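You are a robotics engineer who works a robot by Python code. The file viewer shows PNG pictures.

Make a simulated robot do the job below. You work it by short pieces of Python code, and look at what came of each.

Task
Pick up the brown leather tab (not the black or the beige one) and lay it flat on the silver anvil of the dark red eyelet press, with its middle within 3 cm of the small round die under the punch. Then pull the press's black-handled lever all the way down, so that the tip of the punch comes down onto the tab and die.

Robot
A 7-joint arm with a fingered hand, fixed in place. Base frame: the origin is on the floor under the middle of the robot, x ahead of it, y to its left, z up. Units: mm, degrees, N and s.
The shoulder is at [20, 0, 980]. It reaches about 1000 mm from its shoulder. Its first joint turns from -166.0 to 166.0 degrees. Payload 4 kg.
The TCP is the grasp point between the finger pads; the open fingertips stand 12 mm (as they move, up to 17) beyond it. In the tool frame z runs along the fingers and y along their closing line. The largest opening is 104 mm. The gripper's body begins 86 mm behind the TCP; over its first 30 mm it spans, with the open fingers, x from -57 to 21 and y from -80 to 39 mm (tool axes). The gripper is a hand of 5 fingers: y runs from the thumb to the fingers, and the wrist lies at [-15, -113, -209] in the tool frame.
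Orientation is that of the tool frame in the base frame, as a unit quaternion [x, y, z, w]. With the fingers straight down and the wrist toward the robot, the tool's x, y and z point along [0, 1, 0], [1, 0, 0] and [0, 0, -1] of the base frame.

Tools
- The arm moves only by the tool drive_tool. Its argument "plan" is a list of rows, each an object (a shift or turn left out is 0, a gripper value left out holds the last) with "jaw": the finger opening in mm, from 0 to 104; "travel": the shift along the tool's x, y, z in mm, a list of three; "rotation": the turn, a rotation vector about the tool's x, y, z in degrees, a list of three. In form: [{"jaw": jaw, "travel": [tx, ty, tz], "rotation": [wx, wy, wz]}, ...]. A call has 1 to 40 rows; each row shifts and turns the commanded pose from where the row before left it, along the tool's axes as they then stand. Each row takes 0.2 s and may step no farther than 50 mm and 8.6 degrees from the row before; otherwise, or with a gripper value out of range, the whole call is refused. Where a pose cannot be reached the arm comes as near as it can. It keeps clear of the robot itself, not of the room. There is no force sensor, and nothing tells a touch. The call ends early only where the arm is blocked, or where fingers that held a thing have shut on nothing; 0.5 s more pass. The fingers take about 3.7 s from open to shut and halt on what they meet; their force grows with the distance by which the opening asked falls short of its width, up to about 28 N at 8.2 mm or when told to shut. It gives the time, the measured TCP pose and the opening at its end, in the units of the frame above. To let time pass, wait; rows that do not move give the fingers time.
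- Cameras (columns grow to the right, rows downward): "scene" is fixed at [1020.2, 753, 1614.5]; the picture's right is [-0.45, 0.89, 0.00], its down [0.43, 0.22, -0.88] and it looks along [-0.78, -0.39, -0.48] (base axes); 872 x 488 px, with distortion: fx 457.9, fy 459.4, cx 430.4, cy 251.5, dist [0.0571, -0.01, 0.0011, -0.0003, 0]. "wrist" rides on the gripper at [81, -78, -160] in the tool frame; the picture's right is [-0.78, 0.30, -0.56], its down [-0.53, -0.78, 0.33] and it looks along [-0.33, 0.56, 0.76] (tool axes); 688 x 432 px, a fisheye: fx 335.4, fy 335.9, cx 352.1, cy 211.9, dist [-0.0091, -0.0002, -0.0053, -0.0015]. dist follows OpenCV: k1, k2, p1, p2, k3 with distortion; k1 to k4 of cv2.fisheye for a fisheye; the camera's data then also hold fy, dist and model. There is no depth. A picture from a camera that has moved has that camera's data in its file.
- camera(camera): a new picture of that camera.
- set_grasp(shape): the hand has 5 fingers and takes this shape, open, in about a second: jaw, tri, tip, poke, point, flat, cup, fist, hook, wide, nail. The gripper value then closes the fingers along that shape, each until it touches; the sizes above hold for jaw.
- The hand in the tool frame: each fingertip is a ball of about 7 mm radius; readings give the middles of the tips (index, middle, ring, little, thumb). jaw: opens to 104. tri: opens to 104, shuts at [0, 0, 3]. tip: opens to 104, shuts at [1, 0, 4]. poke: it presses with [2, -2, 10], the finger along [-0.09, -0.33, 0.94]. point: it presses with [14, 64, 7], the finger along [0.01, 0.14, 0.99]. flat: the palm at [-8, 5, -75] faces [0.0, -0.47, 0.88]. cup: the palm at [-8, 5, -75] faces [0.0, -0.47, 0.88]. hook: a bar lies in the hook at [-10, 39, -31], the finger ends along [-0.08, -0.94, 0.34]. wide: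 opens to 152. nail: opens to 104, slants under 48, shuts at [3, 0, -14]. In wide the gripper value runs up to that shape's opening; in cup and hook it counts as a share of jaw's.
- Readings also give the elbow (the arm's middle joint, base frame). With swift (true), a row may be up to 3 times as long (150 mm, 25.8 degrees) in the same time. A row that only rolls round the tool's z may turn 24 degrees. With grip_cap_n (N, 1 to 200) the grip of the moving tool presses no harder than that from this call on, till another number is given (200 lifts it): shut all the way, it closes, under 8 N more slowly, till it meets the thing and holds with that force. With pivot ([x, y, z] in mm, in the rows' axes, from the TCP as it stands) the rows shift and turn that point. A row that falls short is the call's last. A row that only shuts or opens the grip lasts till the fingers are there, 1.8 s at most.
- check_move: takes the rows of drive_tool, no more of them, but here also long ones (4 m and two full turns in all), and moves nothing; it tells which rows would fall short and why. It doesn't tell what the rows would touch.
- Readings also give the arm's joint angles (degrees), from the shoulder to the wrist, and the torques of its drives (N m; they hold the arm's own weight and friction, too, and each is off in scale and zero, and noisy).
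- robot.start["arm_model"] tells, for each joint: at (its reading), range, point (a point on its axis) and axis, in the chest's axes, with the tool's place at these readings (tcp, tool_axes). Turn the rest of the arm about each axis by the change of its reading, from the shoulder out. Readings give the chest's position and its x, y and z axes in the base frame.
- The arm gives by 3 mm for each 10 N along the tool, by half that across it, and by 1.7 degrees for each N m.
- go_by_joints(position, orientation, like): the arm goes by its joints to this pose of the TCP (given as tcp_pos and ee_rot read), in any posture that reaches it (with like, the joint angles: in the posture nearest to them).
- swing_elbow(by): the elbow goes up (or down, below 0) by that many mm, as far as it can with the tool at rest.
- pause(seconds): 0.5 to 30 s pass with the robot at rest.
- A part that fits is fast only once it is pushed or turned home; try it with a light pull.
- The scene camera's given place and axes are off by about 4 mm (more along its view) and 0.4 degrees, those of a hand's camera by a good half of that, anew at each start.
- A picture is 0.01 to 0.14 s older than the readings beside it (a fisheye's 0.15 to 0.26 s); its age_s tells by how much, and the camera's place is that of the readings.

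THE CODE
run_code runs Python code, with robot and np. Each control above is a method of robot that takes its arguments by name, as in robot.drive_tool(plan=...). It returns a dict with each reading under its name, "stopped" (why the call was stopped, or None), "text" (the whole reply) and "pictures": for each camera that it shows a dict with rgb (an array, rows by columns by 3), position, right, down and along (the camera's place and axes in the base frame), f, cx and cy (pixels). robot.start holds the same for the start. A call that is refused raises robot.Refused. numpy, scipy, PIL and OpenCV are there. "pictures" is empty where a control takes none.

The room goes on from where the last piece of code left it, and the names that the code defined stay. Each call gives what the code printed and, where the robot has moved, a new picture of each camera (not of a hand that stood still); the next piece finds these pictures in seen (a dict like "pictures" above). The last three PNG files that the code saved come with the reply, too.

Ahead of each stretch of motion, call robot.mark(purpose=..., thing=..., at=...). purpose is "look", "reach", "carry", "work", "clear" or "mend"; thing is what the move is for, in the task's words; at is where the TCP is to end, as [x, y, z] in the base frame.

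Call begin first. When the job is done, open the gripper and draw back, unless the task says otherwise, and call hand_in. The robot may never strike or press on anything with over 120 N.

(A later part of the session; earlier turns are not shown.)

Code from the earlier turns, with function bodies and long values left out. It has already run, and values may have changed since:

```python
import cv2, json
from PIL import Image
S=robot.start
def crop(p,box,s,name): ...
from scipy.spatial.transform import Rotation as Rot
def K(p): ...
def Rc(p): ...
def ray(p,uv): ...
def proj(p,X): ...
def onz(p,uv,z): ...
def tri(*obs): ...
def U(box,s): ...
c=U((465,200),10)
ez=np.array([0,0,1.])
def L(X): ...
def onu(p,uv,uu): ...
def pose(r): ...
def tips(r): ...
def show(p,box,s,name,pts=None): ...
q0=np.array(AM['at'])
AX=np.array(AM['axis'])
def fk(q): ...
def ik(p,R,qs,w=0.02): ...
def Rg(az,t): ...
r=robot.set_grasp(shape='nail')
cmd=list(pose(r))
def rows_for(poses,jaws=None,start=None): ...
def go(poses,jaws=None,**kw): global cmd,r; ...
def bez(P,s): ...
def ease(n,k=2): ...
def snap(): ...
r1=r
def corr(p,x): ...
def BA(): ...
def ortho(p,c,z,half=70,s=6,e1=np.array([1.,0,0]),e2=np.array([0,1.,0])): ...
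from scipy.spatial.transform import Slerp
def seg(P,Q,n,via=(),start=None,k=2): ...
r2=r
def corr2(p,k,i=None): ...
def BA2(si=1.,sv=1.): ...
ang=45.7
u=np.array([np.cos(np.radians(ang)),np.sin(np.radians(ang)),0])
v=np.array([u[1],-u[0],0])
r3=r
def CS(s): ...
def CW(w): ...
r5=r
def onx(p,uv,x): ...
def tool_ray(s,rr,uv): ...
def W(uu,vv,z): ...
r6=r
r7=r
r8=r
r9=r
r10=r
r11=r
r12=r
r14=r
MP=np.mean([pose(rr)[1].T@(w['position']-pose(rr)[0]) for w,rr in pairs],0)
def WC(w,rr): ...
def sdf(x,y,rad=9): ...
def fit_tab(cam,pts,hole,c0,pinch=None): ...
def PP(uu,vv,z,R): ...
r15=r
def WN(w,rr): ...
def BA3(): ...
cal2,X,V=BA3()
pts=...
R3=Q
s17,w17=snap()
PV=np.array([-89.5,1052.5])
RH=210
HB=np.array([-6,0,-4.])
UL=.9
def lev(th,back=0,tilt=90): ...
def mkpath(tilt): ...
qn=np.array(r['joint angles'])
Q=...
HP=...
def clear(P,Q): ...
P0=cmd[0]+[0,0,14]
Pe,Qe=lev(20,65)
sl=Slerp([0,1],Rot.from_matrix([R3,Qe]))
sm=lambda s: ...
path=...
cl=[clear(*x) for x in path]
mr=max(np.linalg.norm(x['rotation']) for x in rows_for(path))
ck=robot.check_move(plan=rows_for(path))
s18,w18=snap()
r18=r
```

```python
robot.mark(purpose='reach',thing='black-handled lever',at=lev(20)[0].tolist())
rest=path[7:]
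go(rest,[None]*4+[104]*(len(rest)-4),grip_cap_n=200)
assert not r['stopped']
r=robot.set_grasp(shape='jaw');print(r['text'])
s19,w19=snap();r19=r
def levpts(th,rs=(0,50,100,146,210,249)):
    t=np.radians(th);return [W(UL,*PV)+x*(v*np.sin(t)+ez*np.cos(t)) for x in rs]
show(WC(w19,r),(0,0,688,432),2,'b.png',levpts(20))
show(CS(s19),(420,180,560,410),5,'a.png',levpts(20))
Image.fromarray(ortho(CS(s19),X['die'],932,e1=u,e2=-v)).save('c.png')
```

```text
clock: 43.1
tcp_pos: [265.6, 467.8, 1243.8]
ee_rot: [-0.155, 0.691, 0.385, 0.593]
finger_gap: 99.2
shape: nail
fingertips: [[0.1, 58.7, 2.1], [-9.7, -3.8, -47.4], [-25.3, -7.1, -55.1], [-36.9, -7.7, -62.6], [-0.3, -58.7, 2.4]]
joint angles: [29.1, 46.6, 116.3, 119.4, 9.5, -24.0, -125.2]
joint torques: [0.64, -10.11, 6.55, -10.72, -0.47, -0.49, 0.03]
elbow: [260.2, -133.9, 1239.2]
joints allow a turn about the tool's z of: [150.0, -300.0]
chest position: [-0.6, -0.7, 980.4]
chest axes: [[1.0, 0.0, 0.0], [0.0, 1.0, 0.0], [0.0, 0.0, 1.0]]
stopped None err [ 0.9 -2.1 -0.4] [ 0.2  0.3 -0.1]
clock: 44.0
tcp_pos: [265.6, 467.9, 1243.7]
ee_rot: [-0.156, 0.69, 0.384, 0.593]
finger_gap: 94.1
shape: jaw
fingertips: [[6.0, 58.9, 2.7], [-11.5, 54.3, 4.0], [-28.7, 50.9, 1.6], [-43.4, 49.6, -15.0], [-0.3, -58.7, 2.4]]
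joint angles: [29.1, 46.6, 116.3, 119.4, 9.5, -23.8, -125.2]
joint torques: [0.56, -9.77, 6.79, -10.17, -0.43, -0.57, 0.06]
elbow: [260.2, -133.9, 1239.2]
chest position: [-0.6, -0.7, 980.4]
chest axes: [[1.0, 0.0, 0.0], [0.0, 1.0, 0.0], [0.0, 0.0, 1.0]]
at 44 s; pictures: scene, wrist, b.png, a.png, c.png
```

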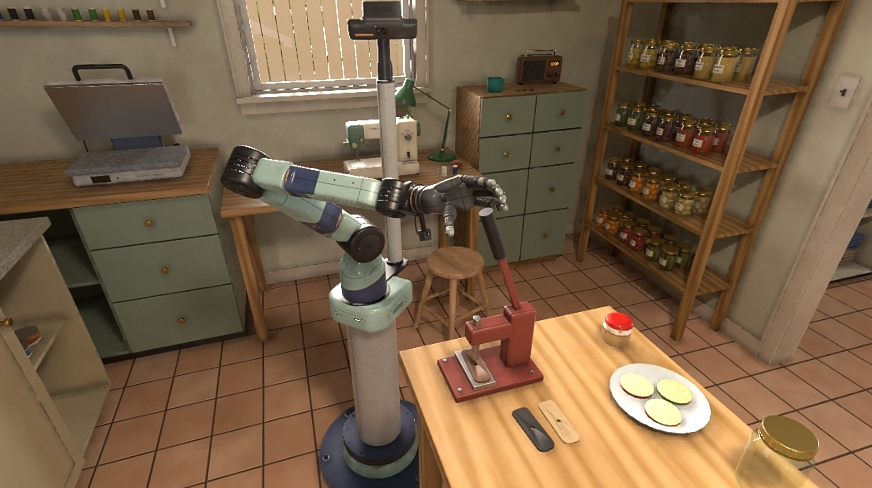

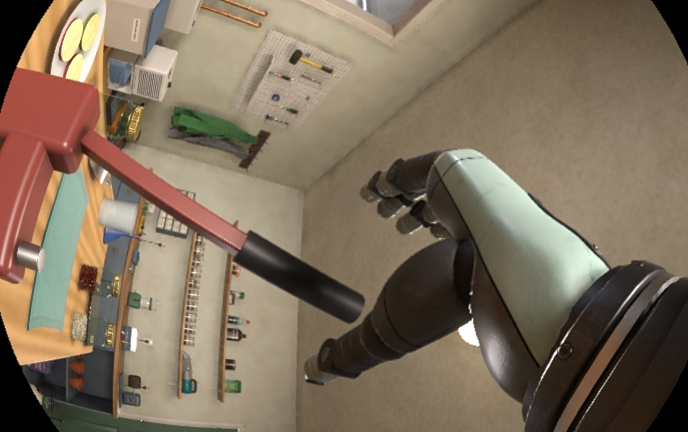

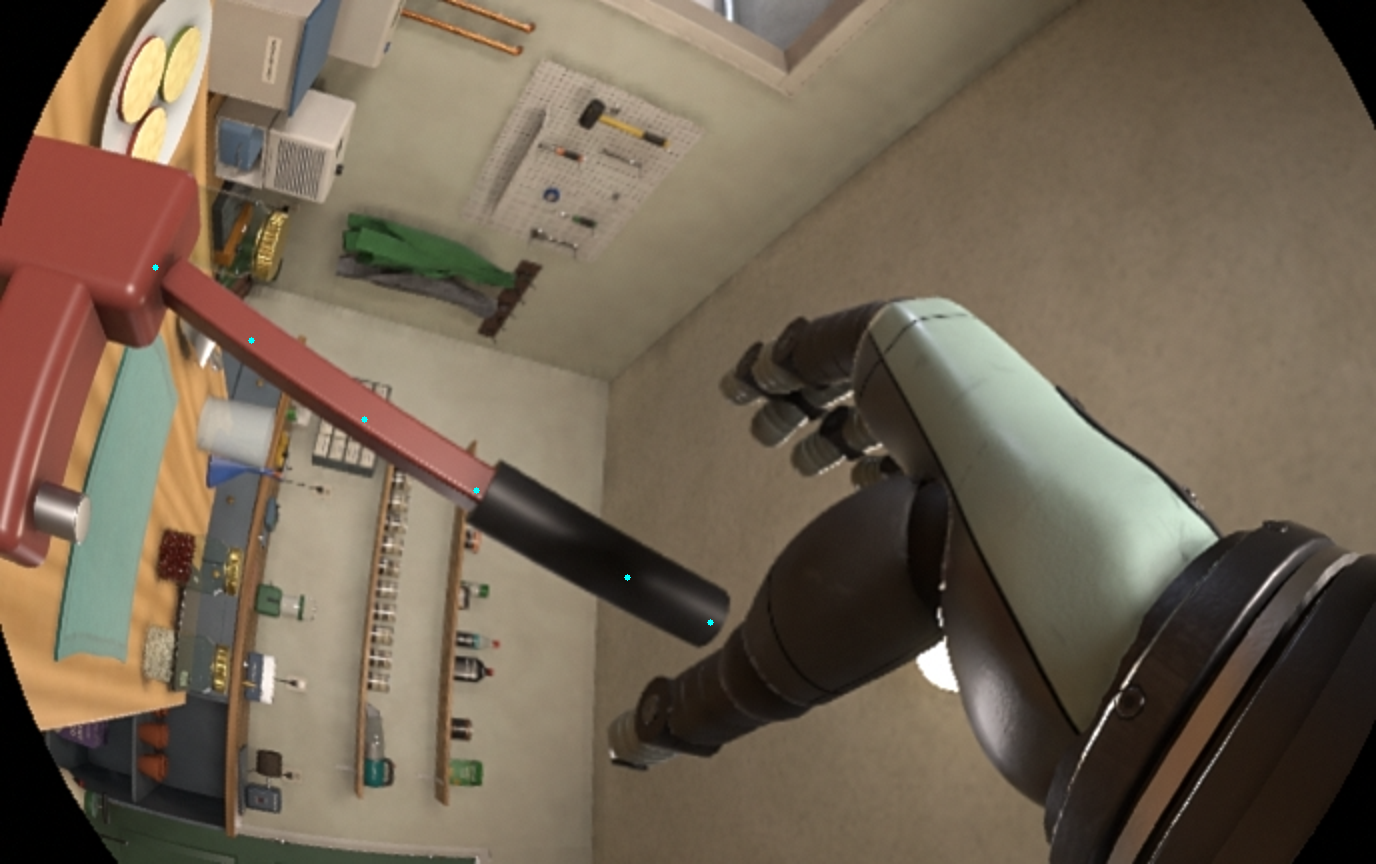

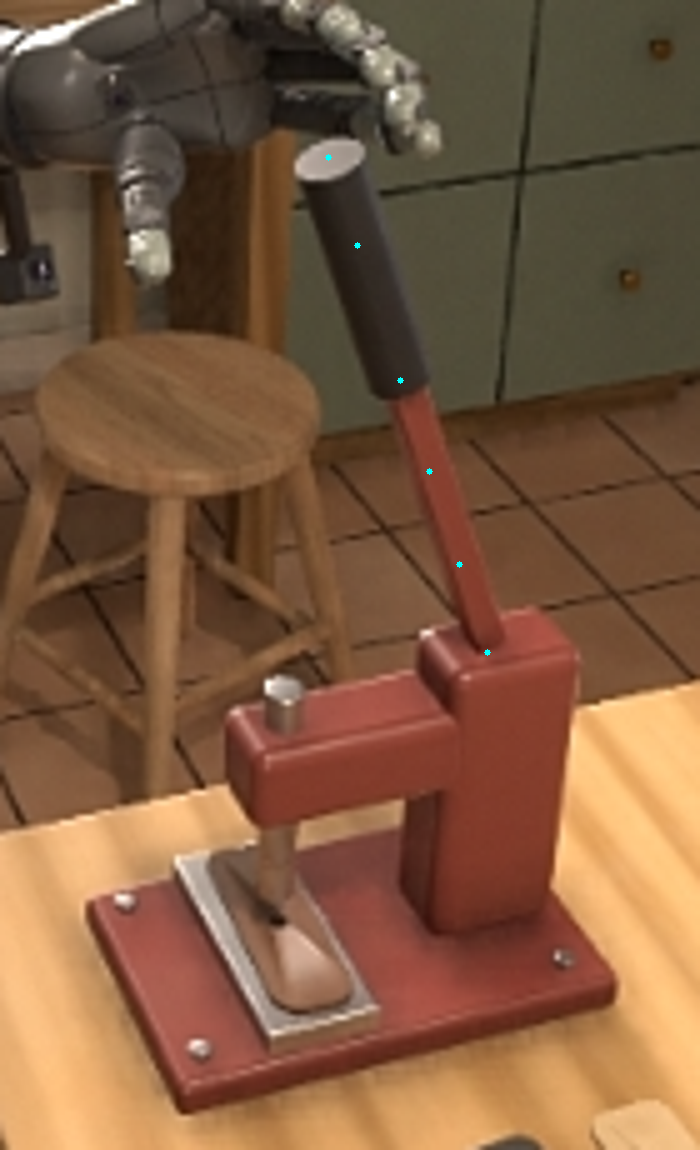

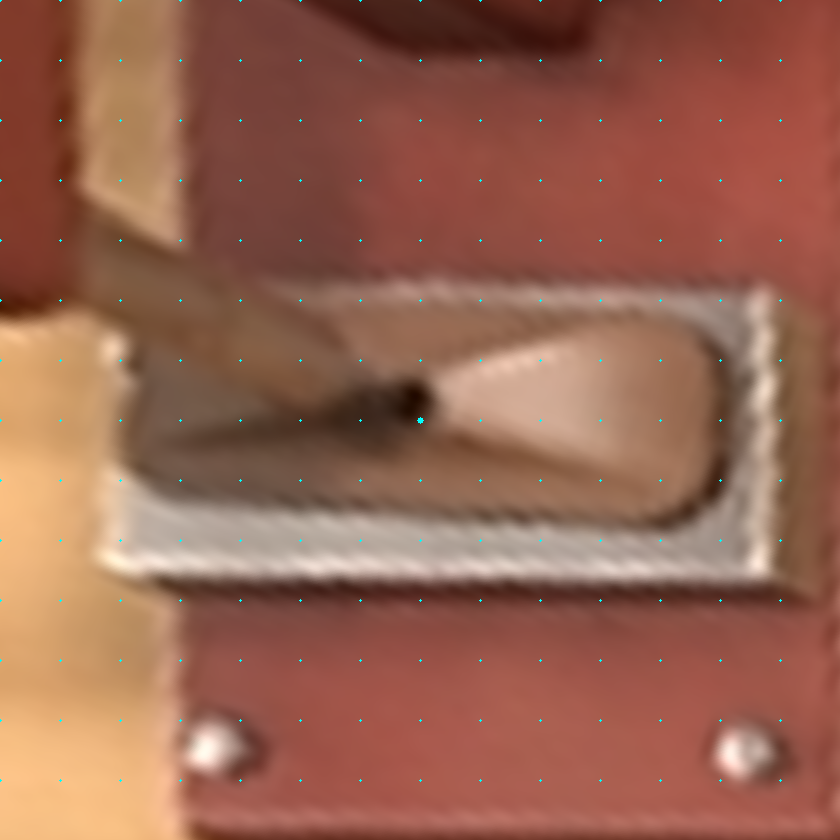

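```python
PV=np.array([-90.3,1053.])
P,Q=lev(20)
robot.mark(purpose='reach',thing='black-handled lever',at=P.tolist())
path=seg(P,Q,7)
go(path+[(P,Q)],[50]*7+[0])
s20,w20=snap();r20=r
show(WC(w20,r),(150,50,550,400),3,'b.png',levpts(20))
show(CS(s20),(420,170,560,320),7,'a.png',levpts(20))
```

```text
clock: 48.1
tcp_pos: [312.8, 517.2, 1245.9]
ee_rot: [-0.157, 0.689, 0.382, 0.596]
finger_gap: 13.1
shape: jaw
fingertips: [[6.1, 13.0, 3.8], [-9.5, 13.2, 3.7], [-26.9, 14.6, 0.6], [-42.4, 14.5, -12.6], [0.8, -16.0, 1.6]]
joint angles: [17.7, 48.7, 105.7, 109.4, 3.5, -20.9, -125.3]
joint torques: [-0.8, -13.48, 8.5, -7.47, -0.15, -0.21, 0.28]
elbow: [292.7, -85.6, 1229.7]
joints allow a turn about the tool's z of: [160.0, -220.0]
chest position: [-0.5, -0.6, 980.4]
chest axes: [[1.0, 0.0, -0.0001], [0.0, 1.0, -0.0001], [0.0001, 0.0001, 1.0]]
stopped None err [3.3 0.2 1.2] [-0.1 -0.2 -0.2]
at 48 s; pictures: scene, wrist, b.png, a.png
```

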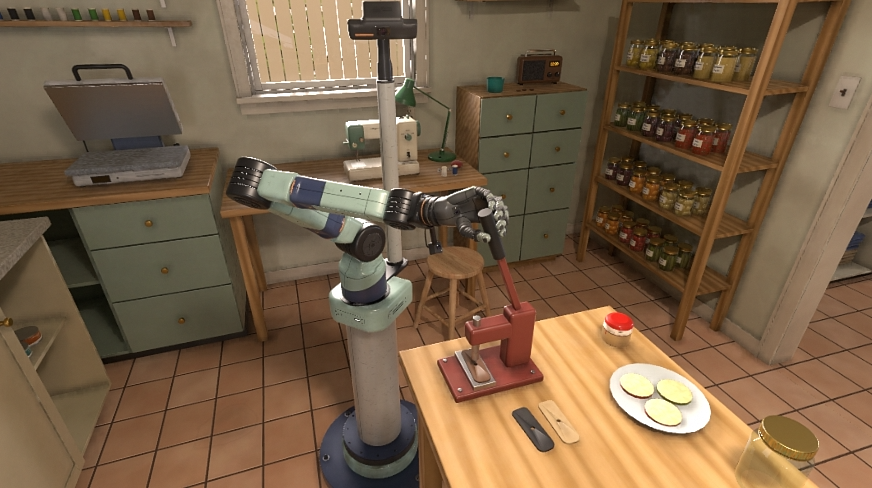

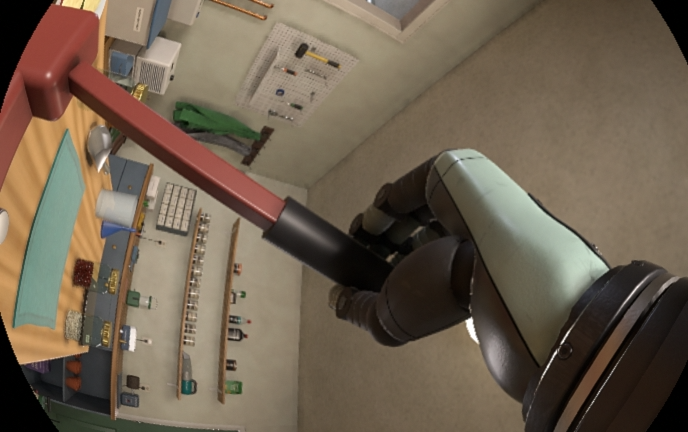

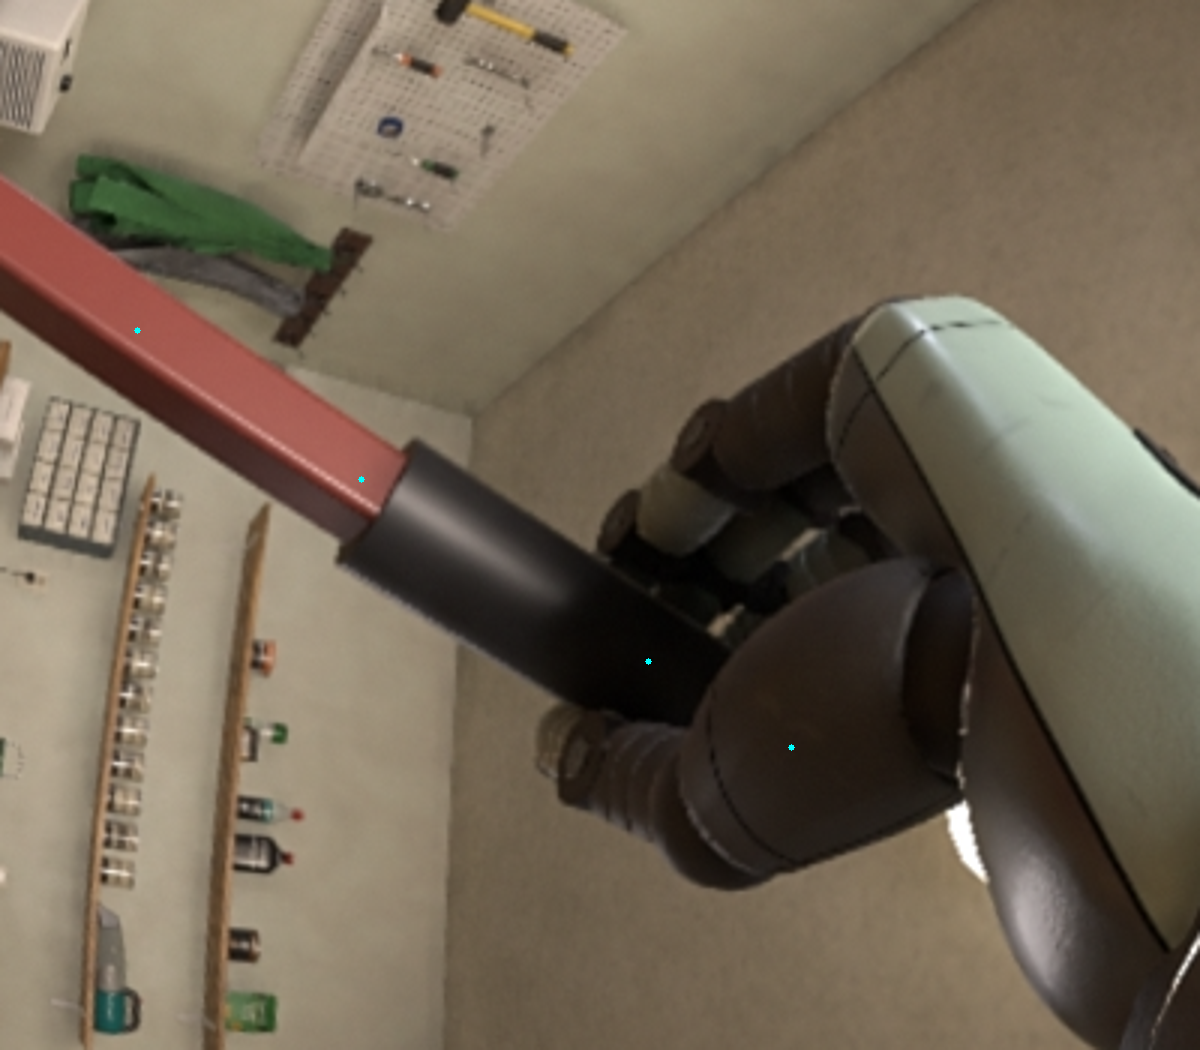

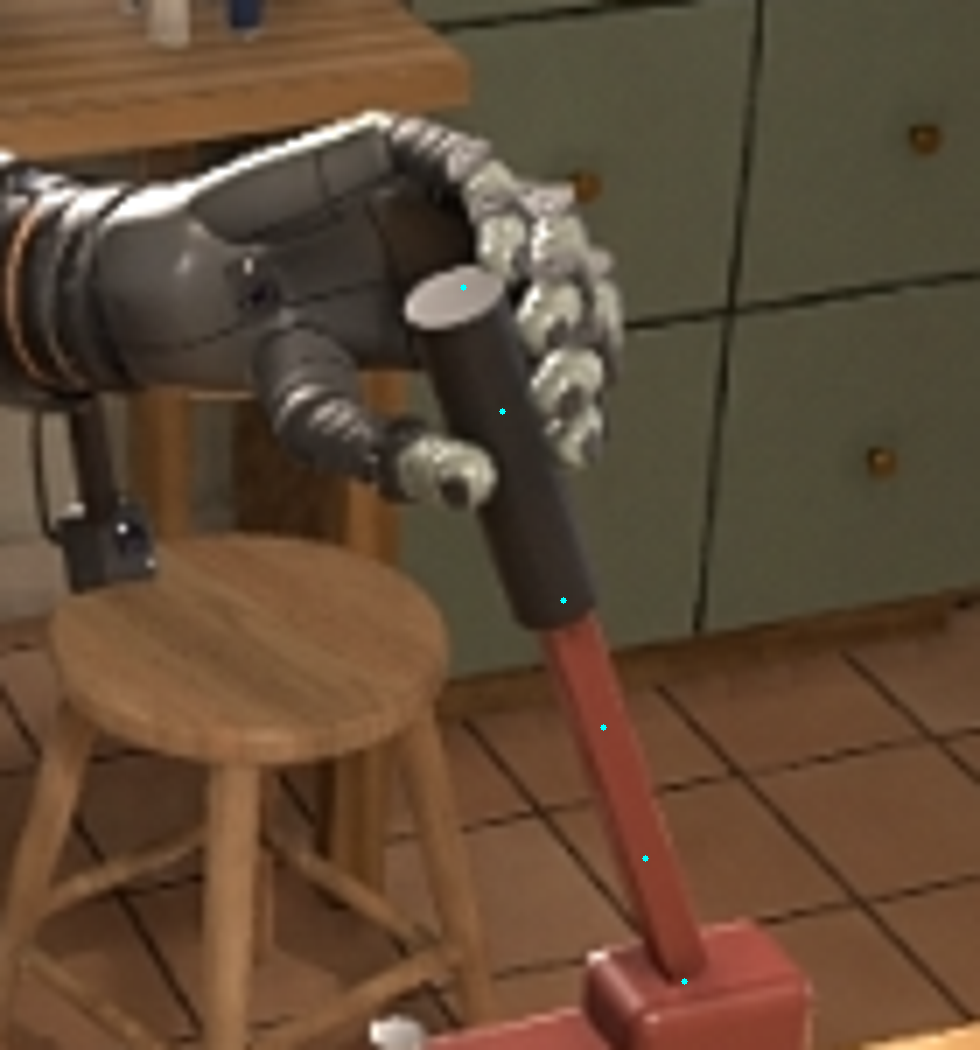

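```python
HB=np.array([-6,0,-5.5])
robot.mark(purpose='work',thing='black-handled lever',at=lev(90)[0].tolist())
path=[lev(20+40*s) for s in ease(10)]
go(path)
def levstate():
    p,R=pose(r);d=L(p+R@HB)-[UL,*PV];print('u',round(d[0],1),'R',round(np.hypot(d[1],d[2]),1),'th',round(np.degrees(np.arctan2(d[1],d[2])),1))
levstate()
s21,w21=snap();r21=r
show(CS(s21),(400,220,560,410),6,'a.png',levpts(60)+[W(.9,.8,z) for z in(932,942,952,1037,1047,1057)])
```

```text
clock: 50.5
tcp_pos: [387.3, 447.2, 1153.8]
ee_rot: [0.087, 0.702, 0.562, 0.429]
finger_gap: 13.1
shape: jaw
fingertips: [[6.1, 13.0, 3.8], [-11.0, 11.4, 4.4], [-26.4, 14.3, -0.2], [-41.9, 15.1, -12.6], [1.0, -13.6, 2.5]]
joint angles: [14.9, 97.1, 109.1, 120.7, -22.4, -36.6, -117.7]
joint torques: [3.38, -17.99, 11.21, 0.24, -1.03, -0.8, 0.1]
elbow: [384.1, -97.4, 934.1]
joints allow a turn about the tool's z of: [130.0, -310.0]
chest position: [-0.6, -0.4, 980.4]
chest axes: [[1.0, 0.0, 0.0], [0.0, 1.0, -0.0003], [0.0, 0.0003, 1.0]]
stopped None err [ 0.2  3.8 -1.2] [-0.2 -0.2 -0.1]
u 2.9 R 207.2 th 59.9
at 51 s; pictures: scene, wrist, a.png
```

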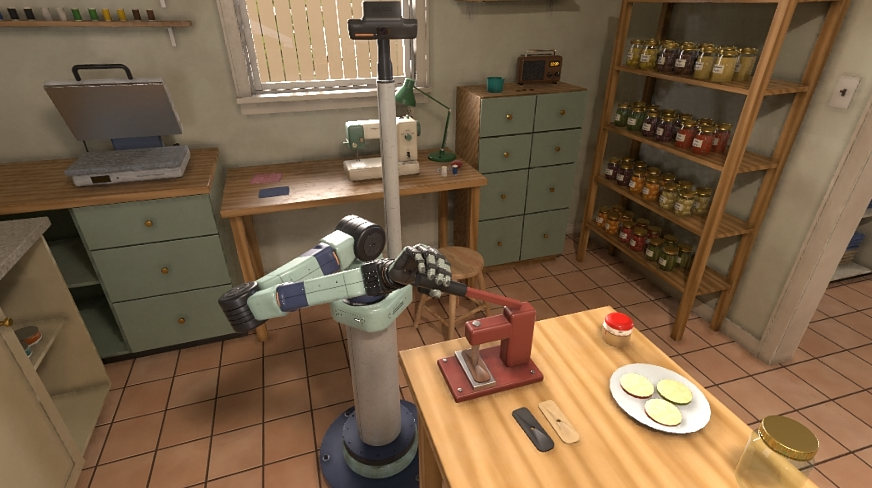

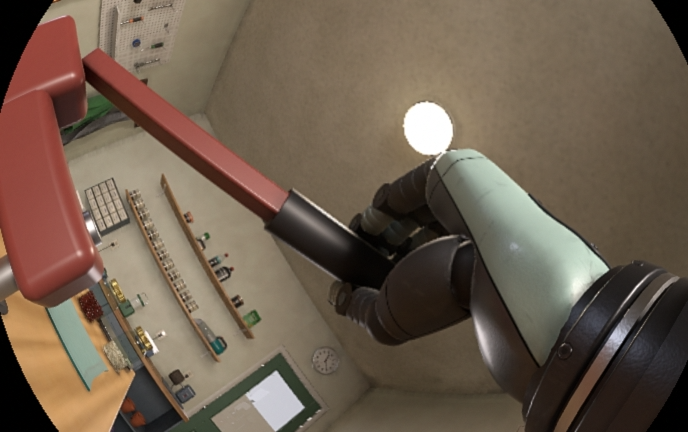

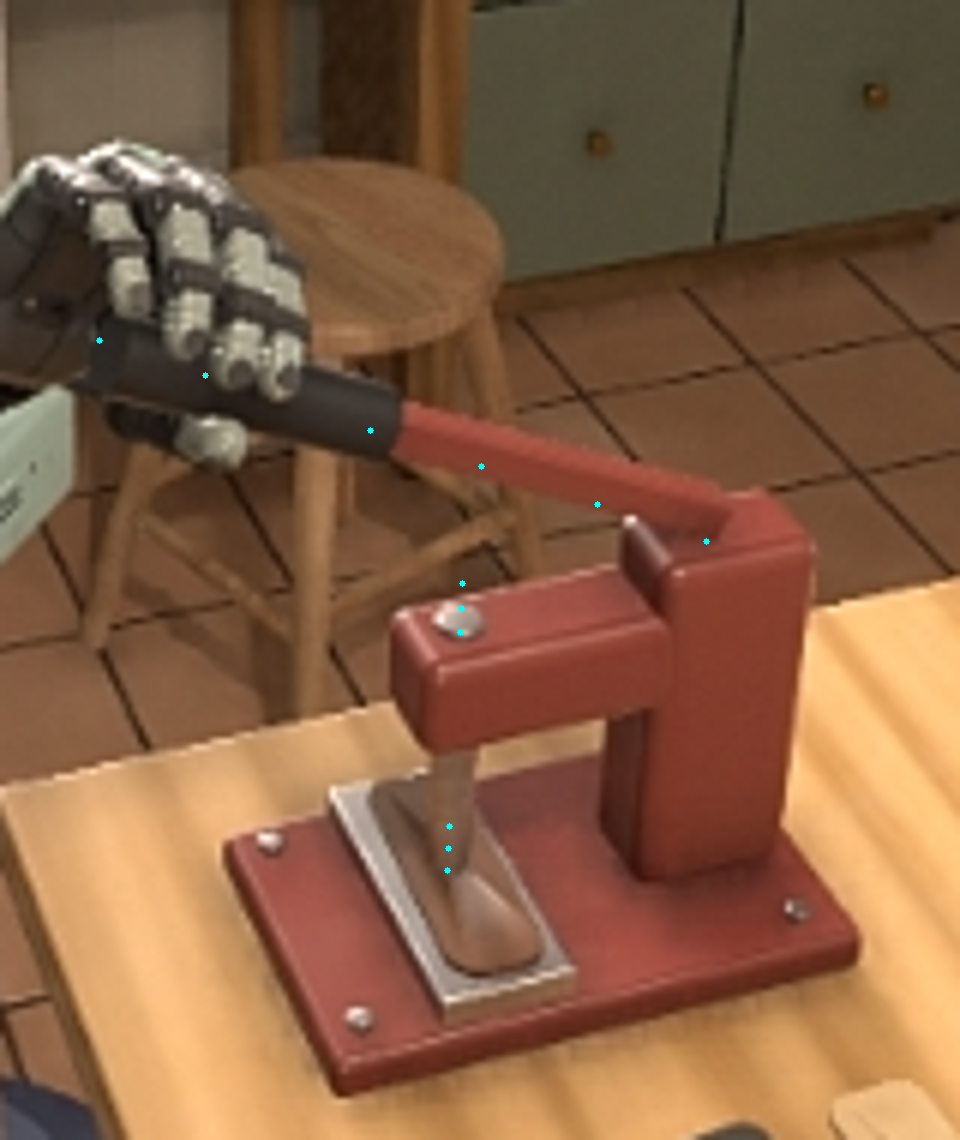

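```python
m_=U((400,220),6);cs=CS(s21)
A=[L(onu(cs,m_(*q),UL))[1:] for q in [(405,433),(560,472),(700,507)]]
Bq=[L(onu(cs,q,UL))[1:] for q in [c(210,119),c(350,565),c(515,1075)]]
def line(P):
    P=np.array(P);m=P.mean(0);d=np.linalg.svd(P-m)[2][0];return m,d*np.sign(d[0])
(m1,d1),(m2,d2)=line(A),line(Bq);t=np.linalg.solve(np.c_[d1,-d2],m2-m1);print('pivot',m1+t[0]*d1,'angle',np.degrees(np.arctan2(*d1)),np.degrees(np.arctan2(*d2)))
print('ram top',L(onu(cs,m_(459,620),UL)))
show(WC(w21,r21),(0,0,320,320),4,'b.png',[W(UL,-86,1066),W(UL,-90,1053)])
print(L(onu(WC(w21,r21),(90,61),UL)))
def wrench(rr):
    q=np.array(rr['joint angles']);p,R,_=fk(q);J=[]
    for i in range(7):
        dq=np.zeros(7);dq[i]=.01;p2,R2_,_=fk(q+dq);J.append(np.r_[(p2-p)/1000,Rot.from_matrix(R2_@R.T).as_rotvec()]/np.radians(.01))
    return np.array(J)
def greg(q):
    def Hs(q):
        R=np.eye(3);o=[]
        for i in range(7):
            R=R@Rot.from_rotvec(AX[i]/np.linalg.norm(AX[i])*np.radians(q[i]-q0[i])).as_matrix();o.append(R[2])
        return np.concatenate(o)
    return np.array([(Hs(q+.01*np.eye(7)[i])-Hs(q))/np.radians(.01) for i in range(7)])
free=[S,r1,r2,r5,r6,r7,r9,r10,r11,r14,r15,r18,r19]
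Y=np.vstack([greg(np.array(x['joint angles'])) for x in free]);T=np.concatenate([x['joint torques'] for x in free])
th_=np.linalg.solve(Y.T@Y+1e-3*np.eye(21),Y.T@T);print('grav rms',np.std(Y@th_-T))
def force(rr):
    d=np.array(rr['joint torques'])-greg(np.array(rr['joint angles']))@th_;F=np.linalg.lstsq(wrench(rr)[:,:3],d,rcond=None)[0];return np.array([F@u,F@v,F[2]])
for x in (r3,r8,r12,r20,r21):print(force(x))
```

```text
pivot [ -83.3 1069.4] angle 63.86711776171543 19.992527022583
ram top [   0.9    1.3 1042. ]
[   0.9  -90.3 1066.5]
grav rms 0.3195097937262329
[-0.8 -0.1 -6.4]
[-2.9  0.2 -4. ]
[-2.7 -0.7 -3.4]
[-3.4 -1.1 -0.9]
[-6.9  5.2  1.9]
at 51 s; pictures: b.png
```

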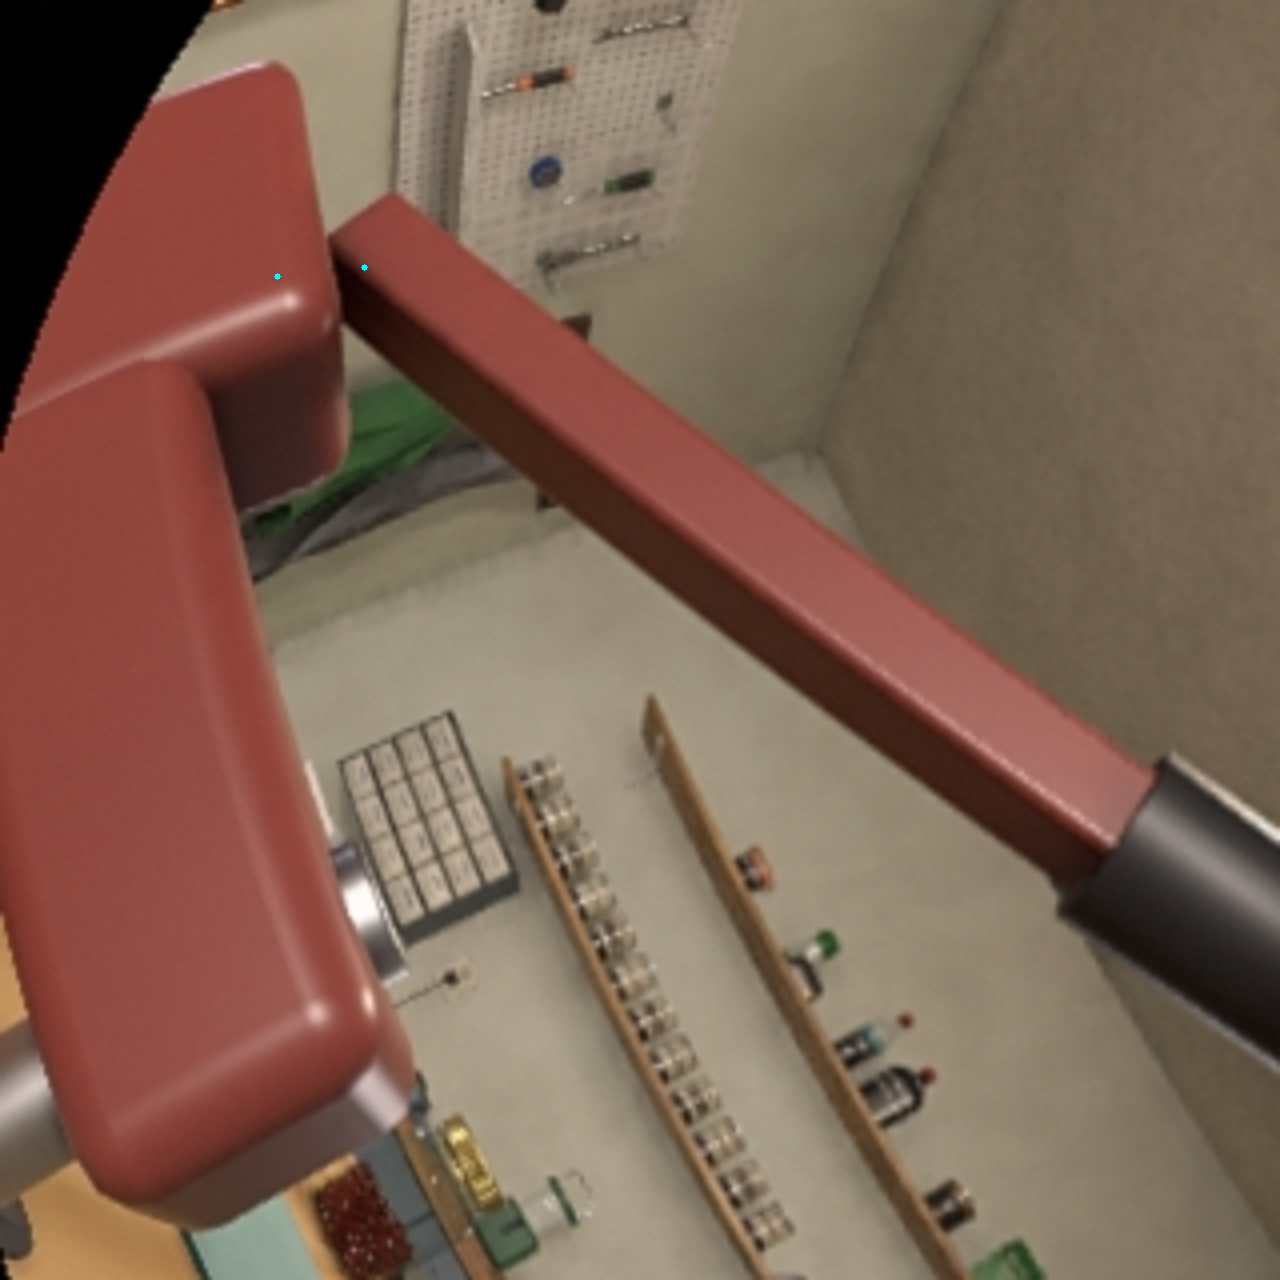

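```python
PV=np.array([-85,1068.]);HP0=W(UL,*PV)
pm,Rm=pose(r);base=(0.3*cmd[0]+0.7*pm,cmd[1].copy());levstate()
def arc(d):
    T=Rot.from_rotvec(u*np.radians(d)).as_matrix();return HP0+T@(base[0]-HP0),T@base[1]
print(L(arc(17)[0]))
robot.mark(purpose='work',thing='black-handled lever',at=arc(17.5)[0].tolist())
path=[arc(d) for d in (2.5,6,9.5,12.5,14.5,16,17.5)]
ck=robot.check_move(plan=rows_for(path));print(ck['text'])
assert L(arc(17)[0])[2]<1120 and 'every row is in reach' in ck['text']
go(path);levstate();print('force',force(r))
s22,w22=snap();r22=r
show(CS(s22),(400,250,560,410),7,'a.png',[W(.9,.8,z) for z in(932,1037)])
```

```text
u 2.9 R 195.4 th 63.0
[   8.4  102.4 1100.8]
every row is in reach
fingertips at the last pose, as now bent (base frame): [[397.0, 442.0, 1111.0], [409.0, 430.0, 1113.0], [417.0, 417.0, 1119.0], [418.0, 398.0, 1123.0], [402.0, 434.0, 1085.0]]
clock: 52.4
tcp_pos: [400.6, 436.6, 1101.1]
ee_rot: [0.191, 0.68, 0.622, 0.339]
finger_gap: 12.7
shape: jaw
fingertips: [[6.1, 12.2, 2.6], [-11.6, 9.9, 3.5], [-26.4, 14.3, -0.2], [-42.7, 16.9, -12.3], [0.6, -10.3, 1.3]]
joint angles: [14.1, 107.3, 102.5, 121.8, -40.6, -45.9, -98.4]
joint torques: [4.09, -15.43, 6.56, 4.34, -0.11, -0.95, 0.07]
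elbow: [372.2, -87.5, 865.8]
joints allow a turn about the tool's z of: [120.0, -330.0]
chest position: [-0.6, -0.4, 980.4]
chest axes: [[1.0, 0.0, 0.0], [0.0, 1.0, -0.0003], [0.0, 0.0003, 1.0]]
stopped None err [0.4 3.2 1.9] [-0.2 -0.4  0. ]
u 4.6 R 194.7 th 79.8
force [-14.    6.5  -8.2]
at 52 s; pictures: scene, wrist, a.png
```

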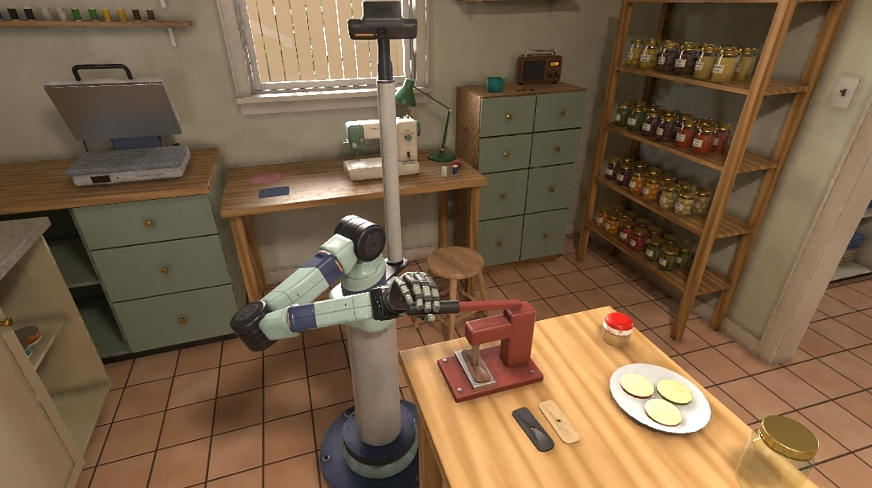

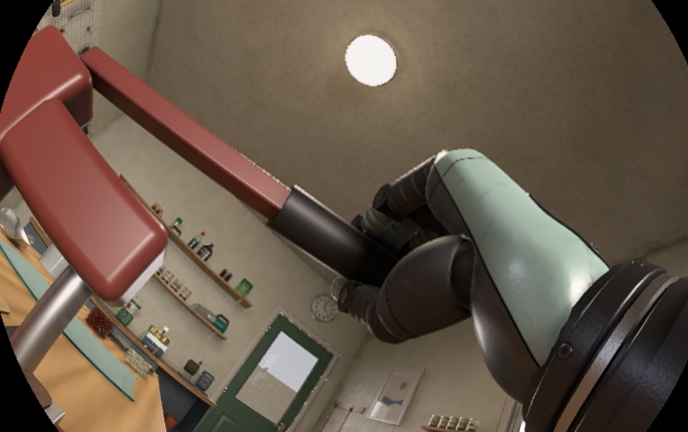

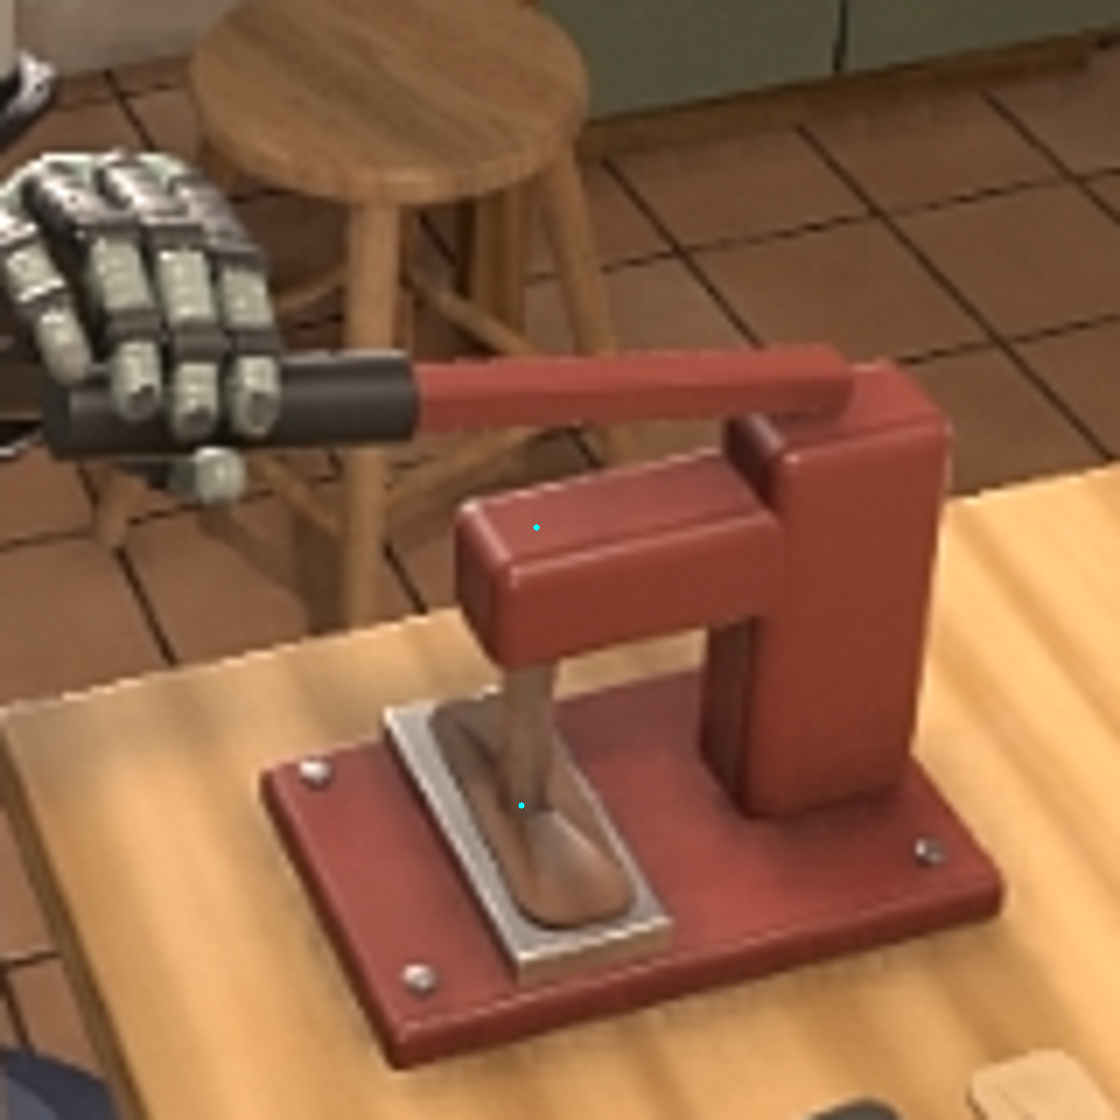

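```python
P,Q=arc(19.0);go([(P+2*u-1*v,Q)]);levstate();print('force',force(r))
s23,w23=snap();r23=r
Image.fromarray(np.vstack([cv2.resize(x['rgb'][285:335,400:545],None,fx=8,fy=8,interpolation=cv2.INTER_CUBIC) for x in (s22,s23)])).save('a.png')
Image.fromarray(np.hstack([cv2.resize(x['rgb'][290:432,0:110],None,fx=6,fy=6,interpolation=cv2.INTER_CUBIC) for x in (w22,w23)])).save('b.png')
def shift(sa,sb):
    A=sa['rgb'][296:318,443:466].astype(np.float32).mean(2);Bb=sb['rgb'][296:318,443:466].astype(np.float32).mean(2)
    return cv2.findTransformECC(A,Bb,np.eye(2,3,dtype=np.float32),cv2.MOTION_TRANSLATION)[1][:,2].tolist()
print('handle shift px',shift(s22,s23))
```

```text
clock: 53.2
tcp_pos: [402.5, 436.2, 1097.8]
ee_rot: [0.199, 0.679, 0.624, 0.332]
finger_gap: 12.8
shape: jaw
fingertips: [[6.1, 12.2, 2.6], [-11.3, 11.2, 2.3], [-26.4, 14.3, -0.2], [-41.8, 18.8, -12.2], [0.2, -8.8, 1.2]]
joint angles: [13.9, 107.0, 101.8, 121.7, -41.1, -47.3, -96.9]
joint torques: [3.39, -12.5, 3.27, 2.0, 0.51, -0.68, 0.16]
elbow: [371.9, -87.4, 869.2]
joints allow a turn about the tool's z of: [120.0, -330.0]
chest position: [-0.7, -0.6, 980.4]
chest axes: [[1.0, 0.0, 0.0001], [0.0, 1.0, -0.0001], [-0.0001, 0.0001, 1.0]]
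stopped None err [1.1 1.2 3.6] [-0.5 -0.4 -0. ]
u 5.6 R 195.8 th 80.9
force [ -9.7   5.8 -14.5]
handle shift px [-0.09944496303796768, 0.2940099537372589]
at 53 s; pictures: scene, wrist, a.png, b.png
```

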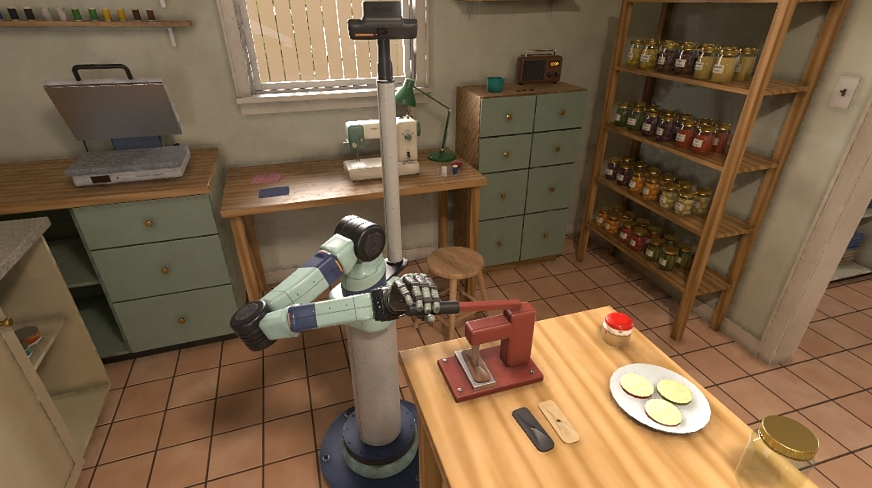

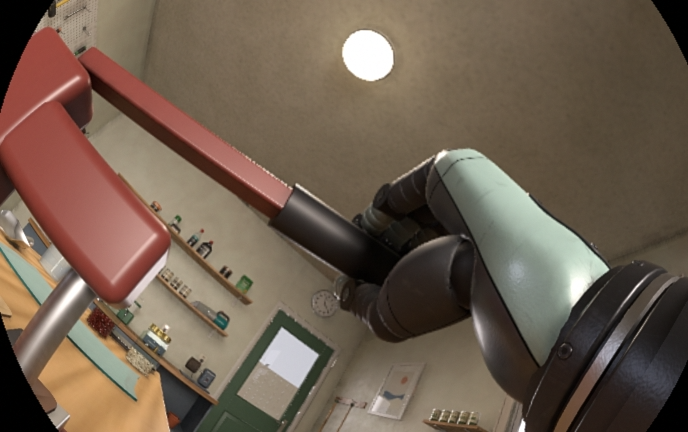

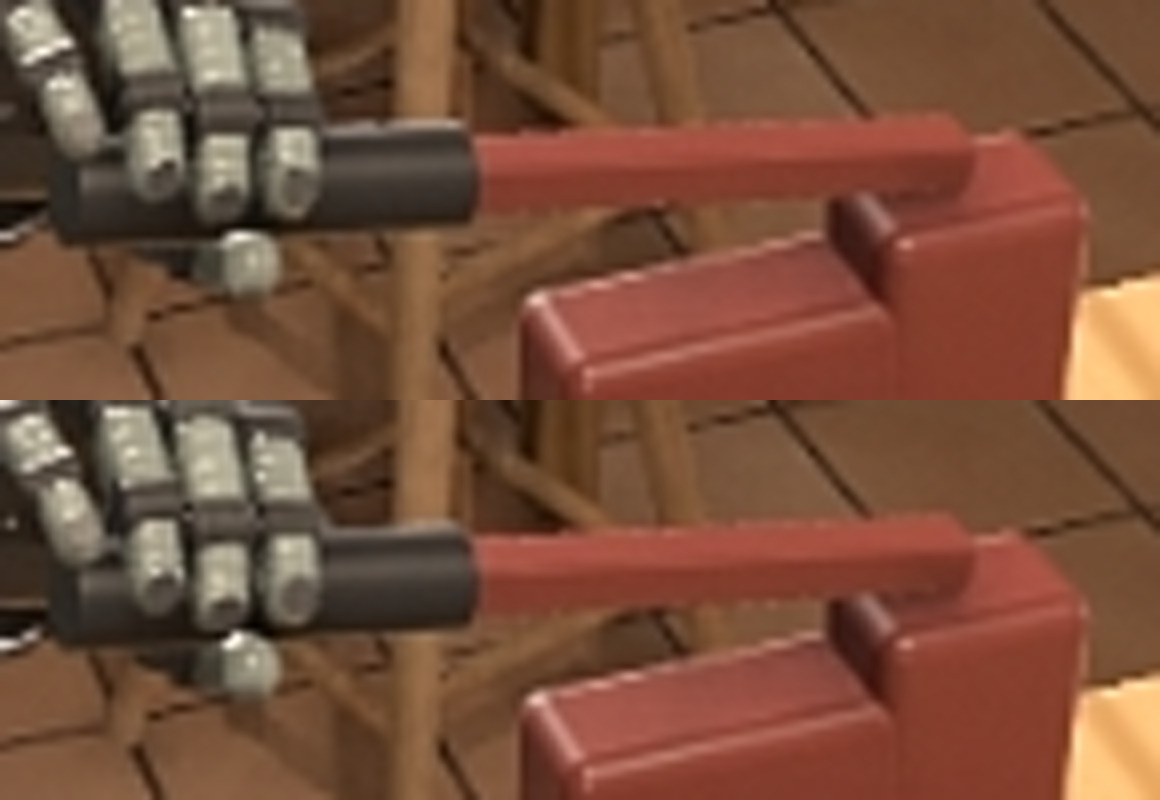

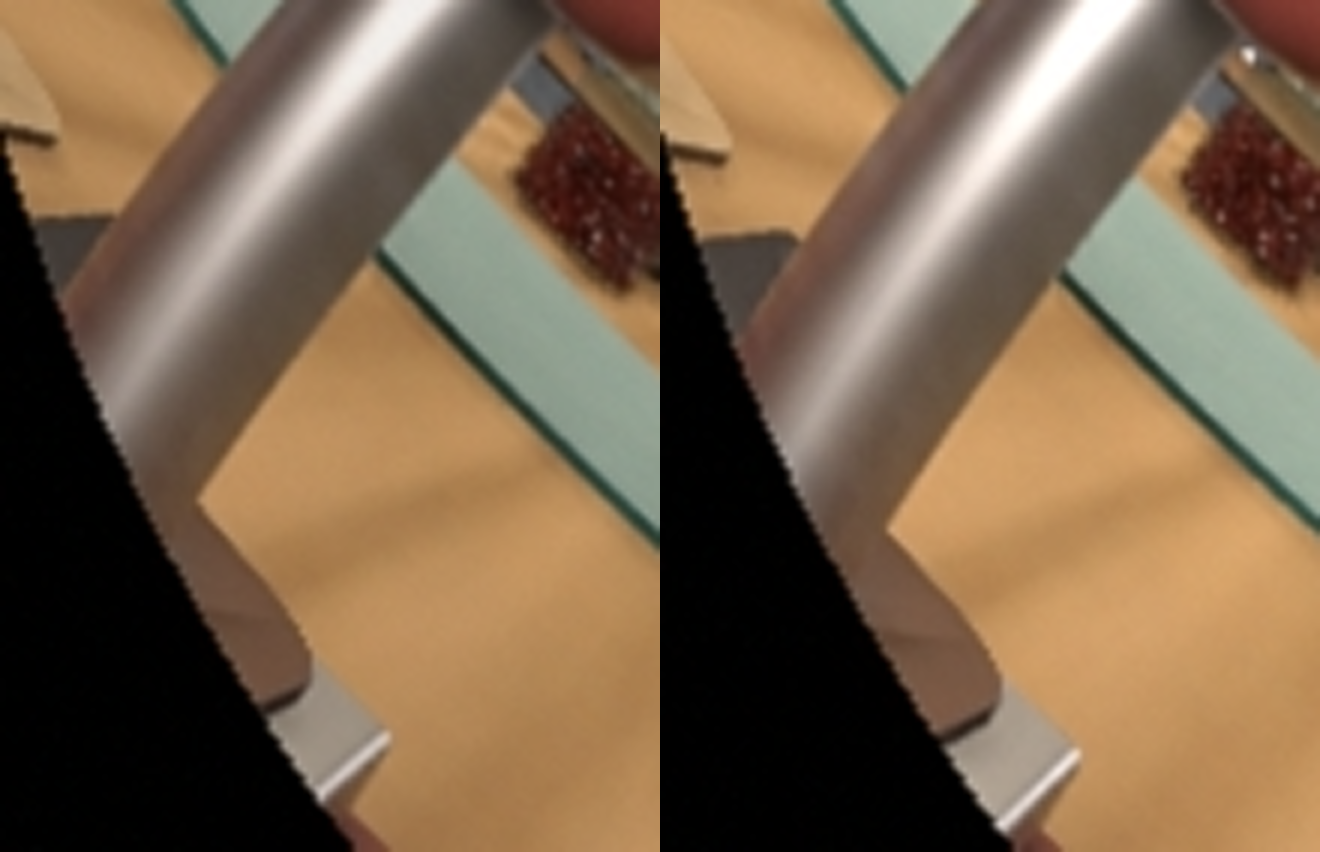

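```python
Pout=cmd[0]-75*u+45*v+[0,0,8]
robot.mark(purpose='clear',thing='black-handled lever',at=Pout.tolist())
go([(cmd[0],cmd[1])],[55])
s24,w24=snap();r24=r
print('handle shift px',shift(s23,s24),'force',force(r))
show(CS(s24),(400,250,560,410),7,'a.png')
```

```text
clock: 54.8
tcp_pos: [401.5, 435.0, 1093.8]
ee_rot: [0.203, 0.678, 0.625, 0.329]
finger_gap: 55.4
shape: jaw
fingertips: [[6.4, 34.3, 3.1], [-10.0, 34.4, 4.3], [-28.0, 37.4, 0.1], [-43.2, 40.8, -12.9], [-0.4, -35.1, 2.4]]
joint angles: [14.2, 107.8, 101.4, 122.1, -41.7, -47.5, -96.5]
joint torques: [0.26, -17.27, 7.51, 2.42, -0.46, -0.04, 0.02]
elbow: [371.4, -89.2, 861.9]
joints allow a turn about the tool's z of: [120.0, -330.0]
chest position: [-0.6, -0.7, 980.4]
chest axes: [[1.0, 0.0, 0.0], [0.0, 1.0, 0.0], [0.0, 0.0, 1.0]]
stopped None err [ 0.1 -0.  -0.4] [-0.1  0.  -0.1]
handle shift px [0.4210430085659027, -4.1603240966796875] force [ 0.5 -0.7 -0.1]
at 55 s; pictures: scene, wrist, a.png
```

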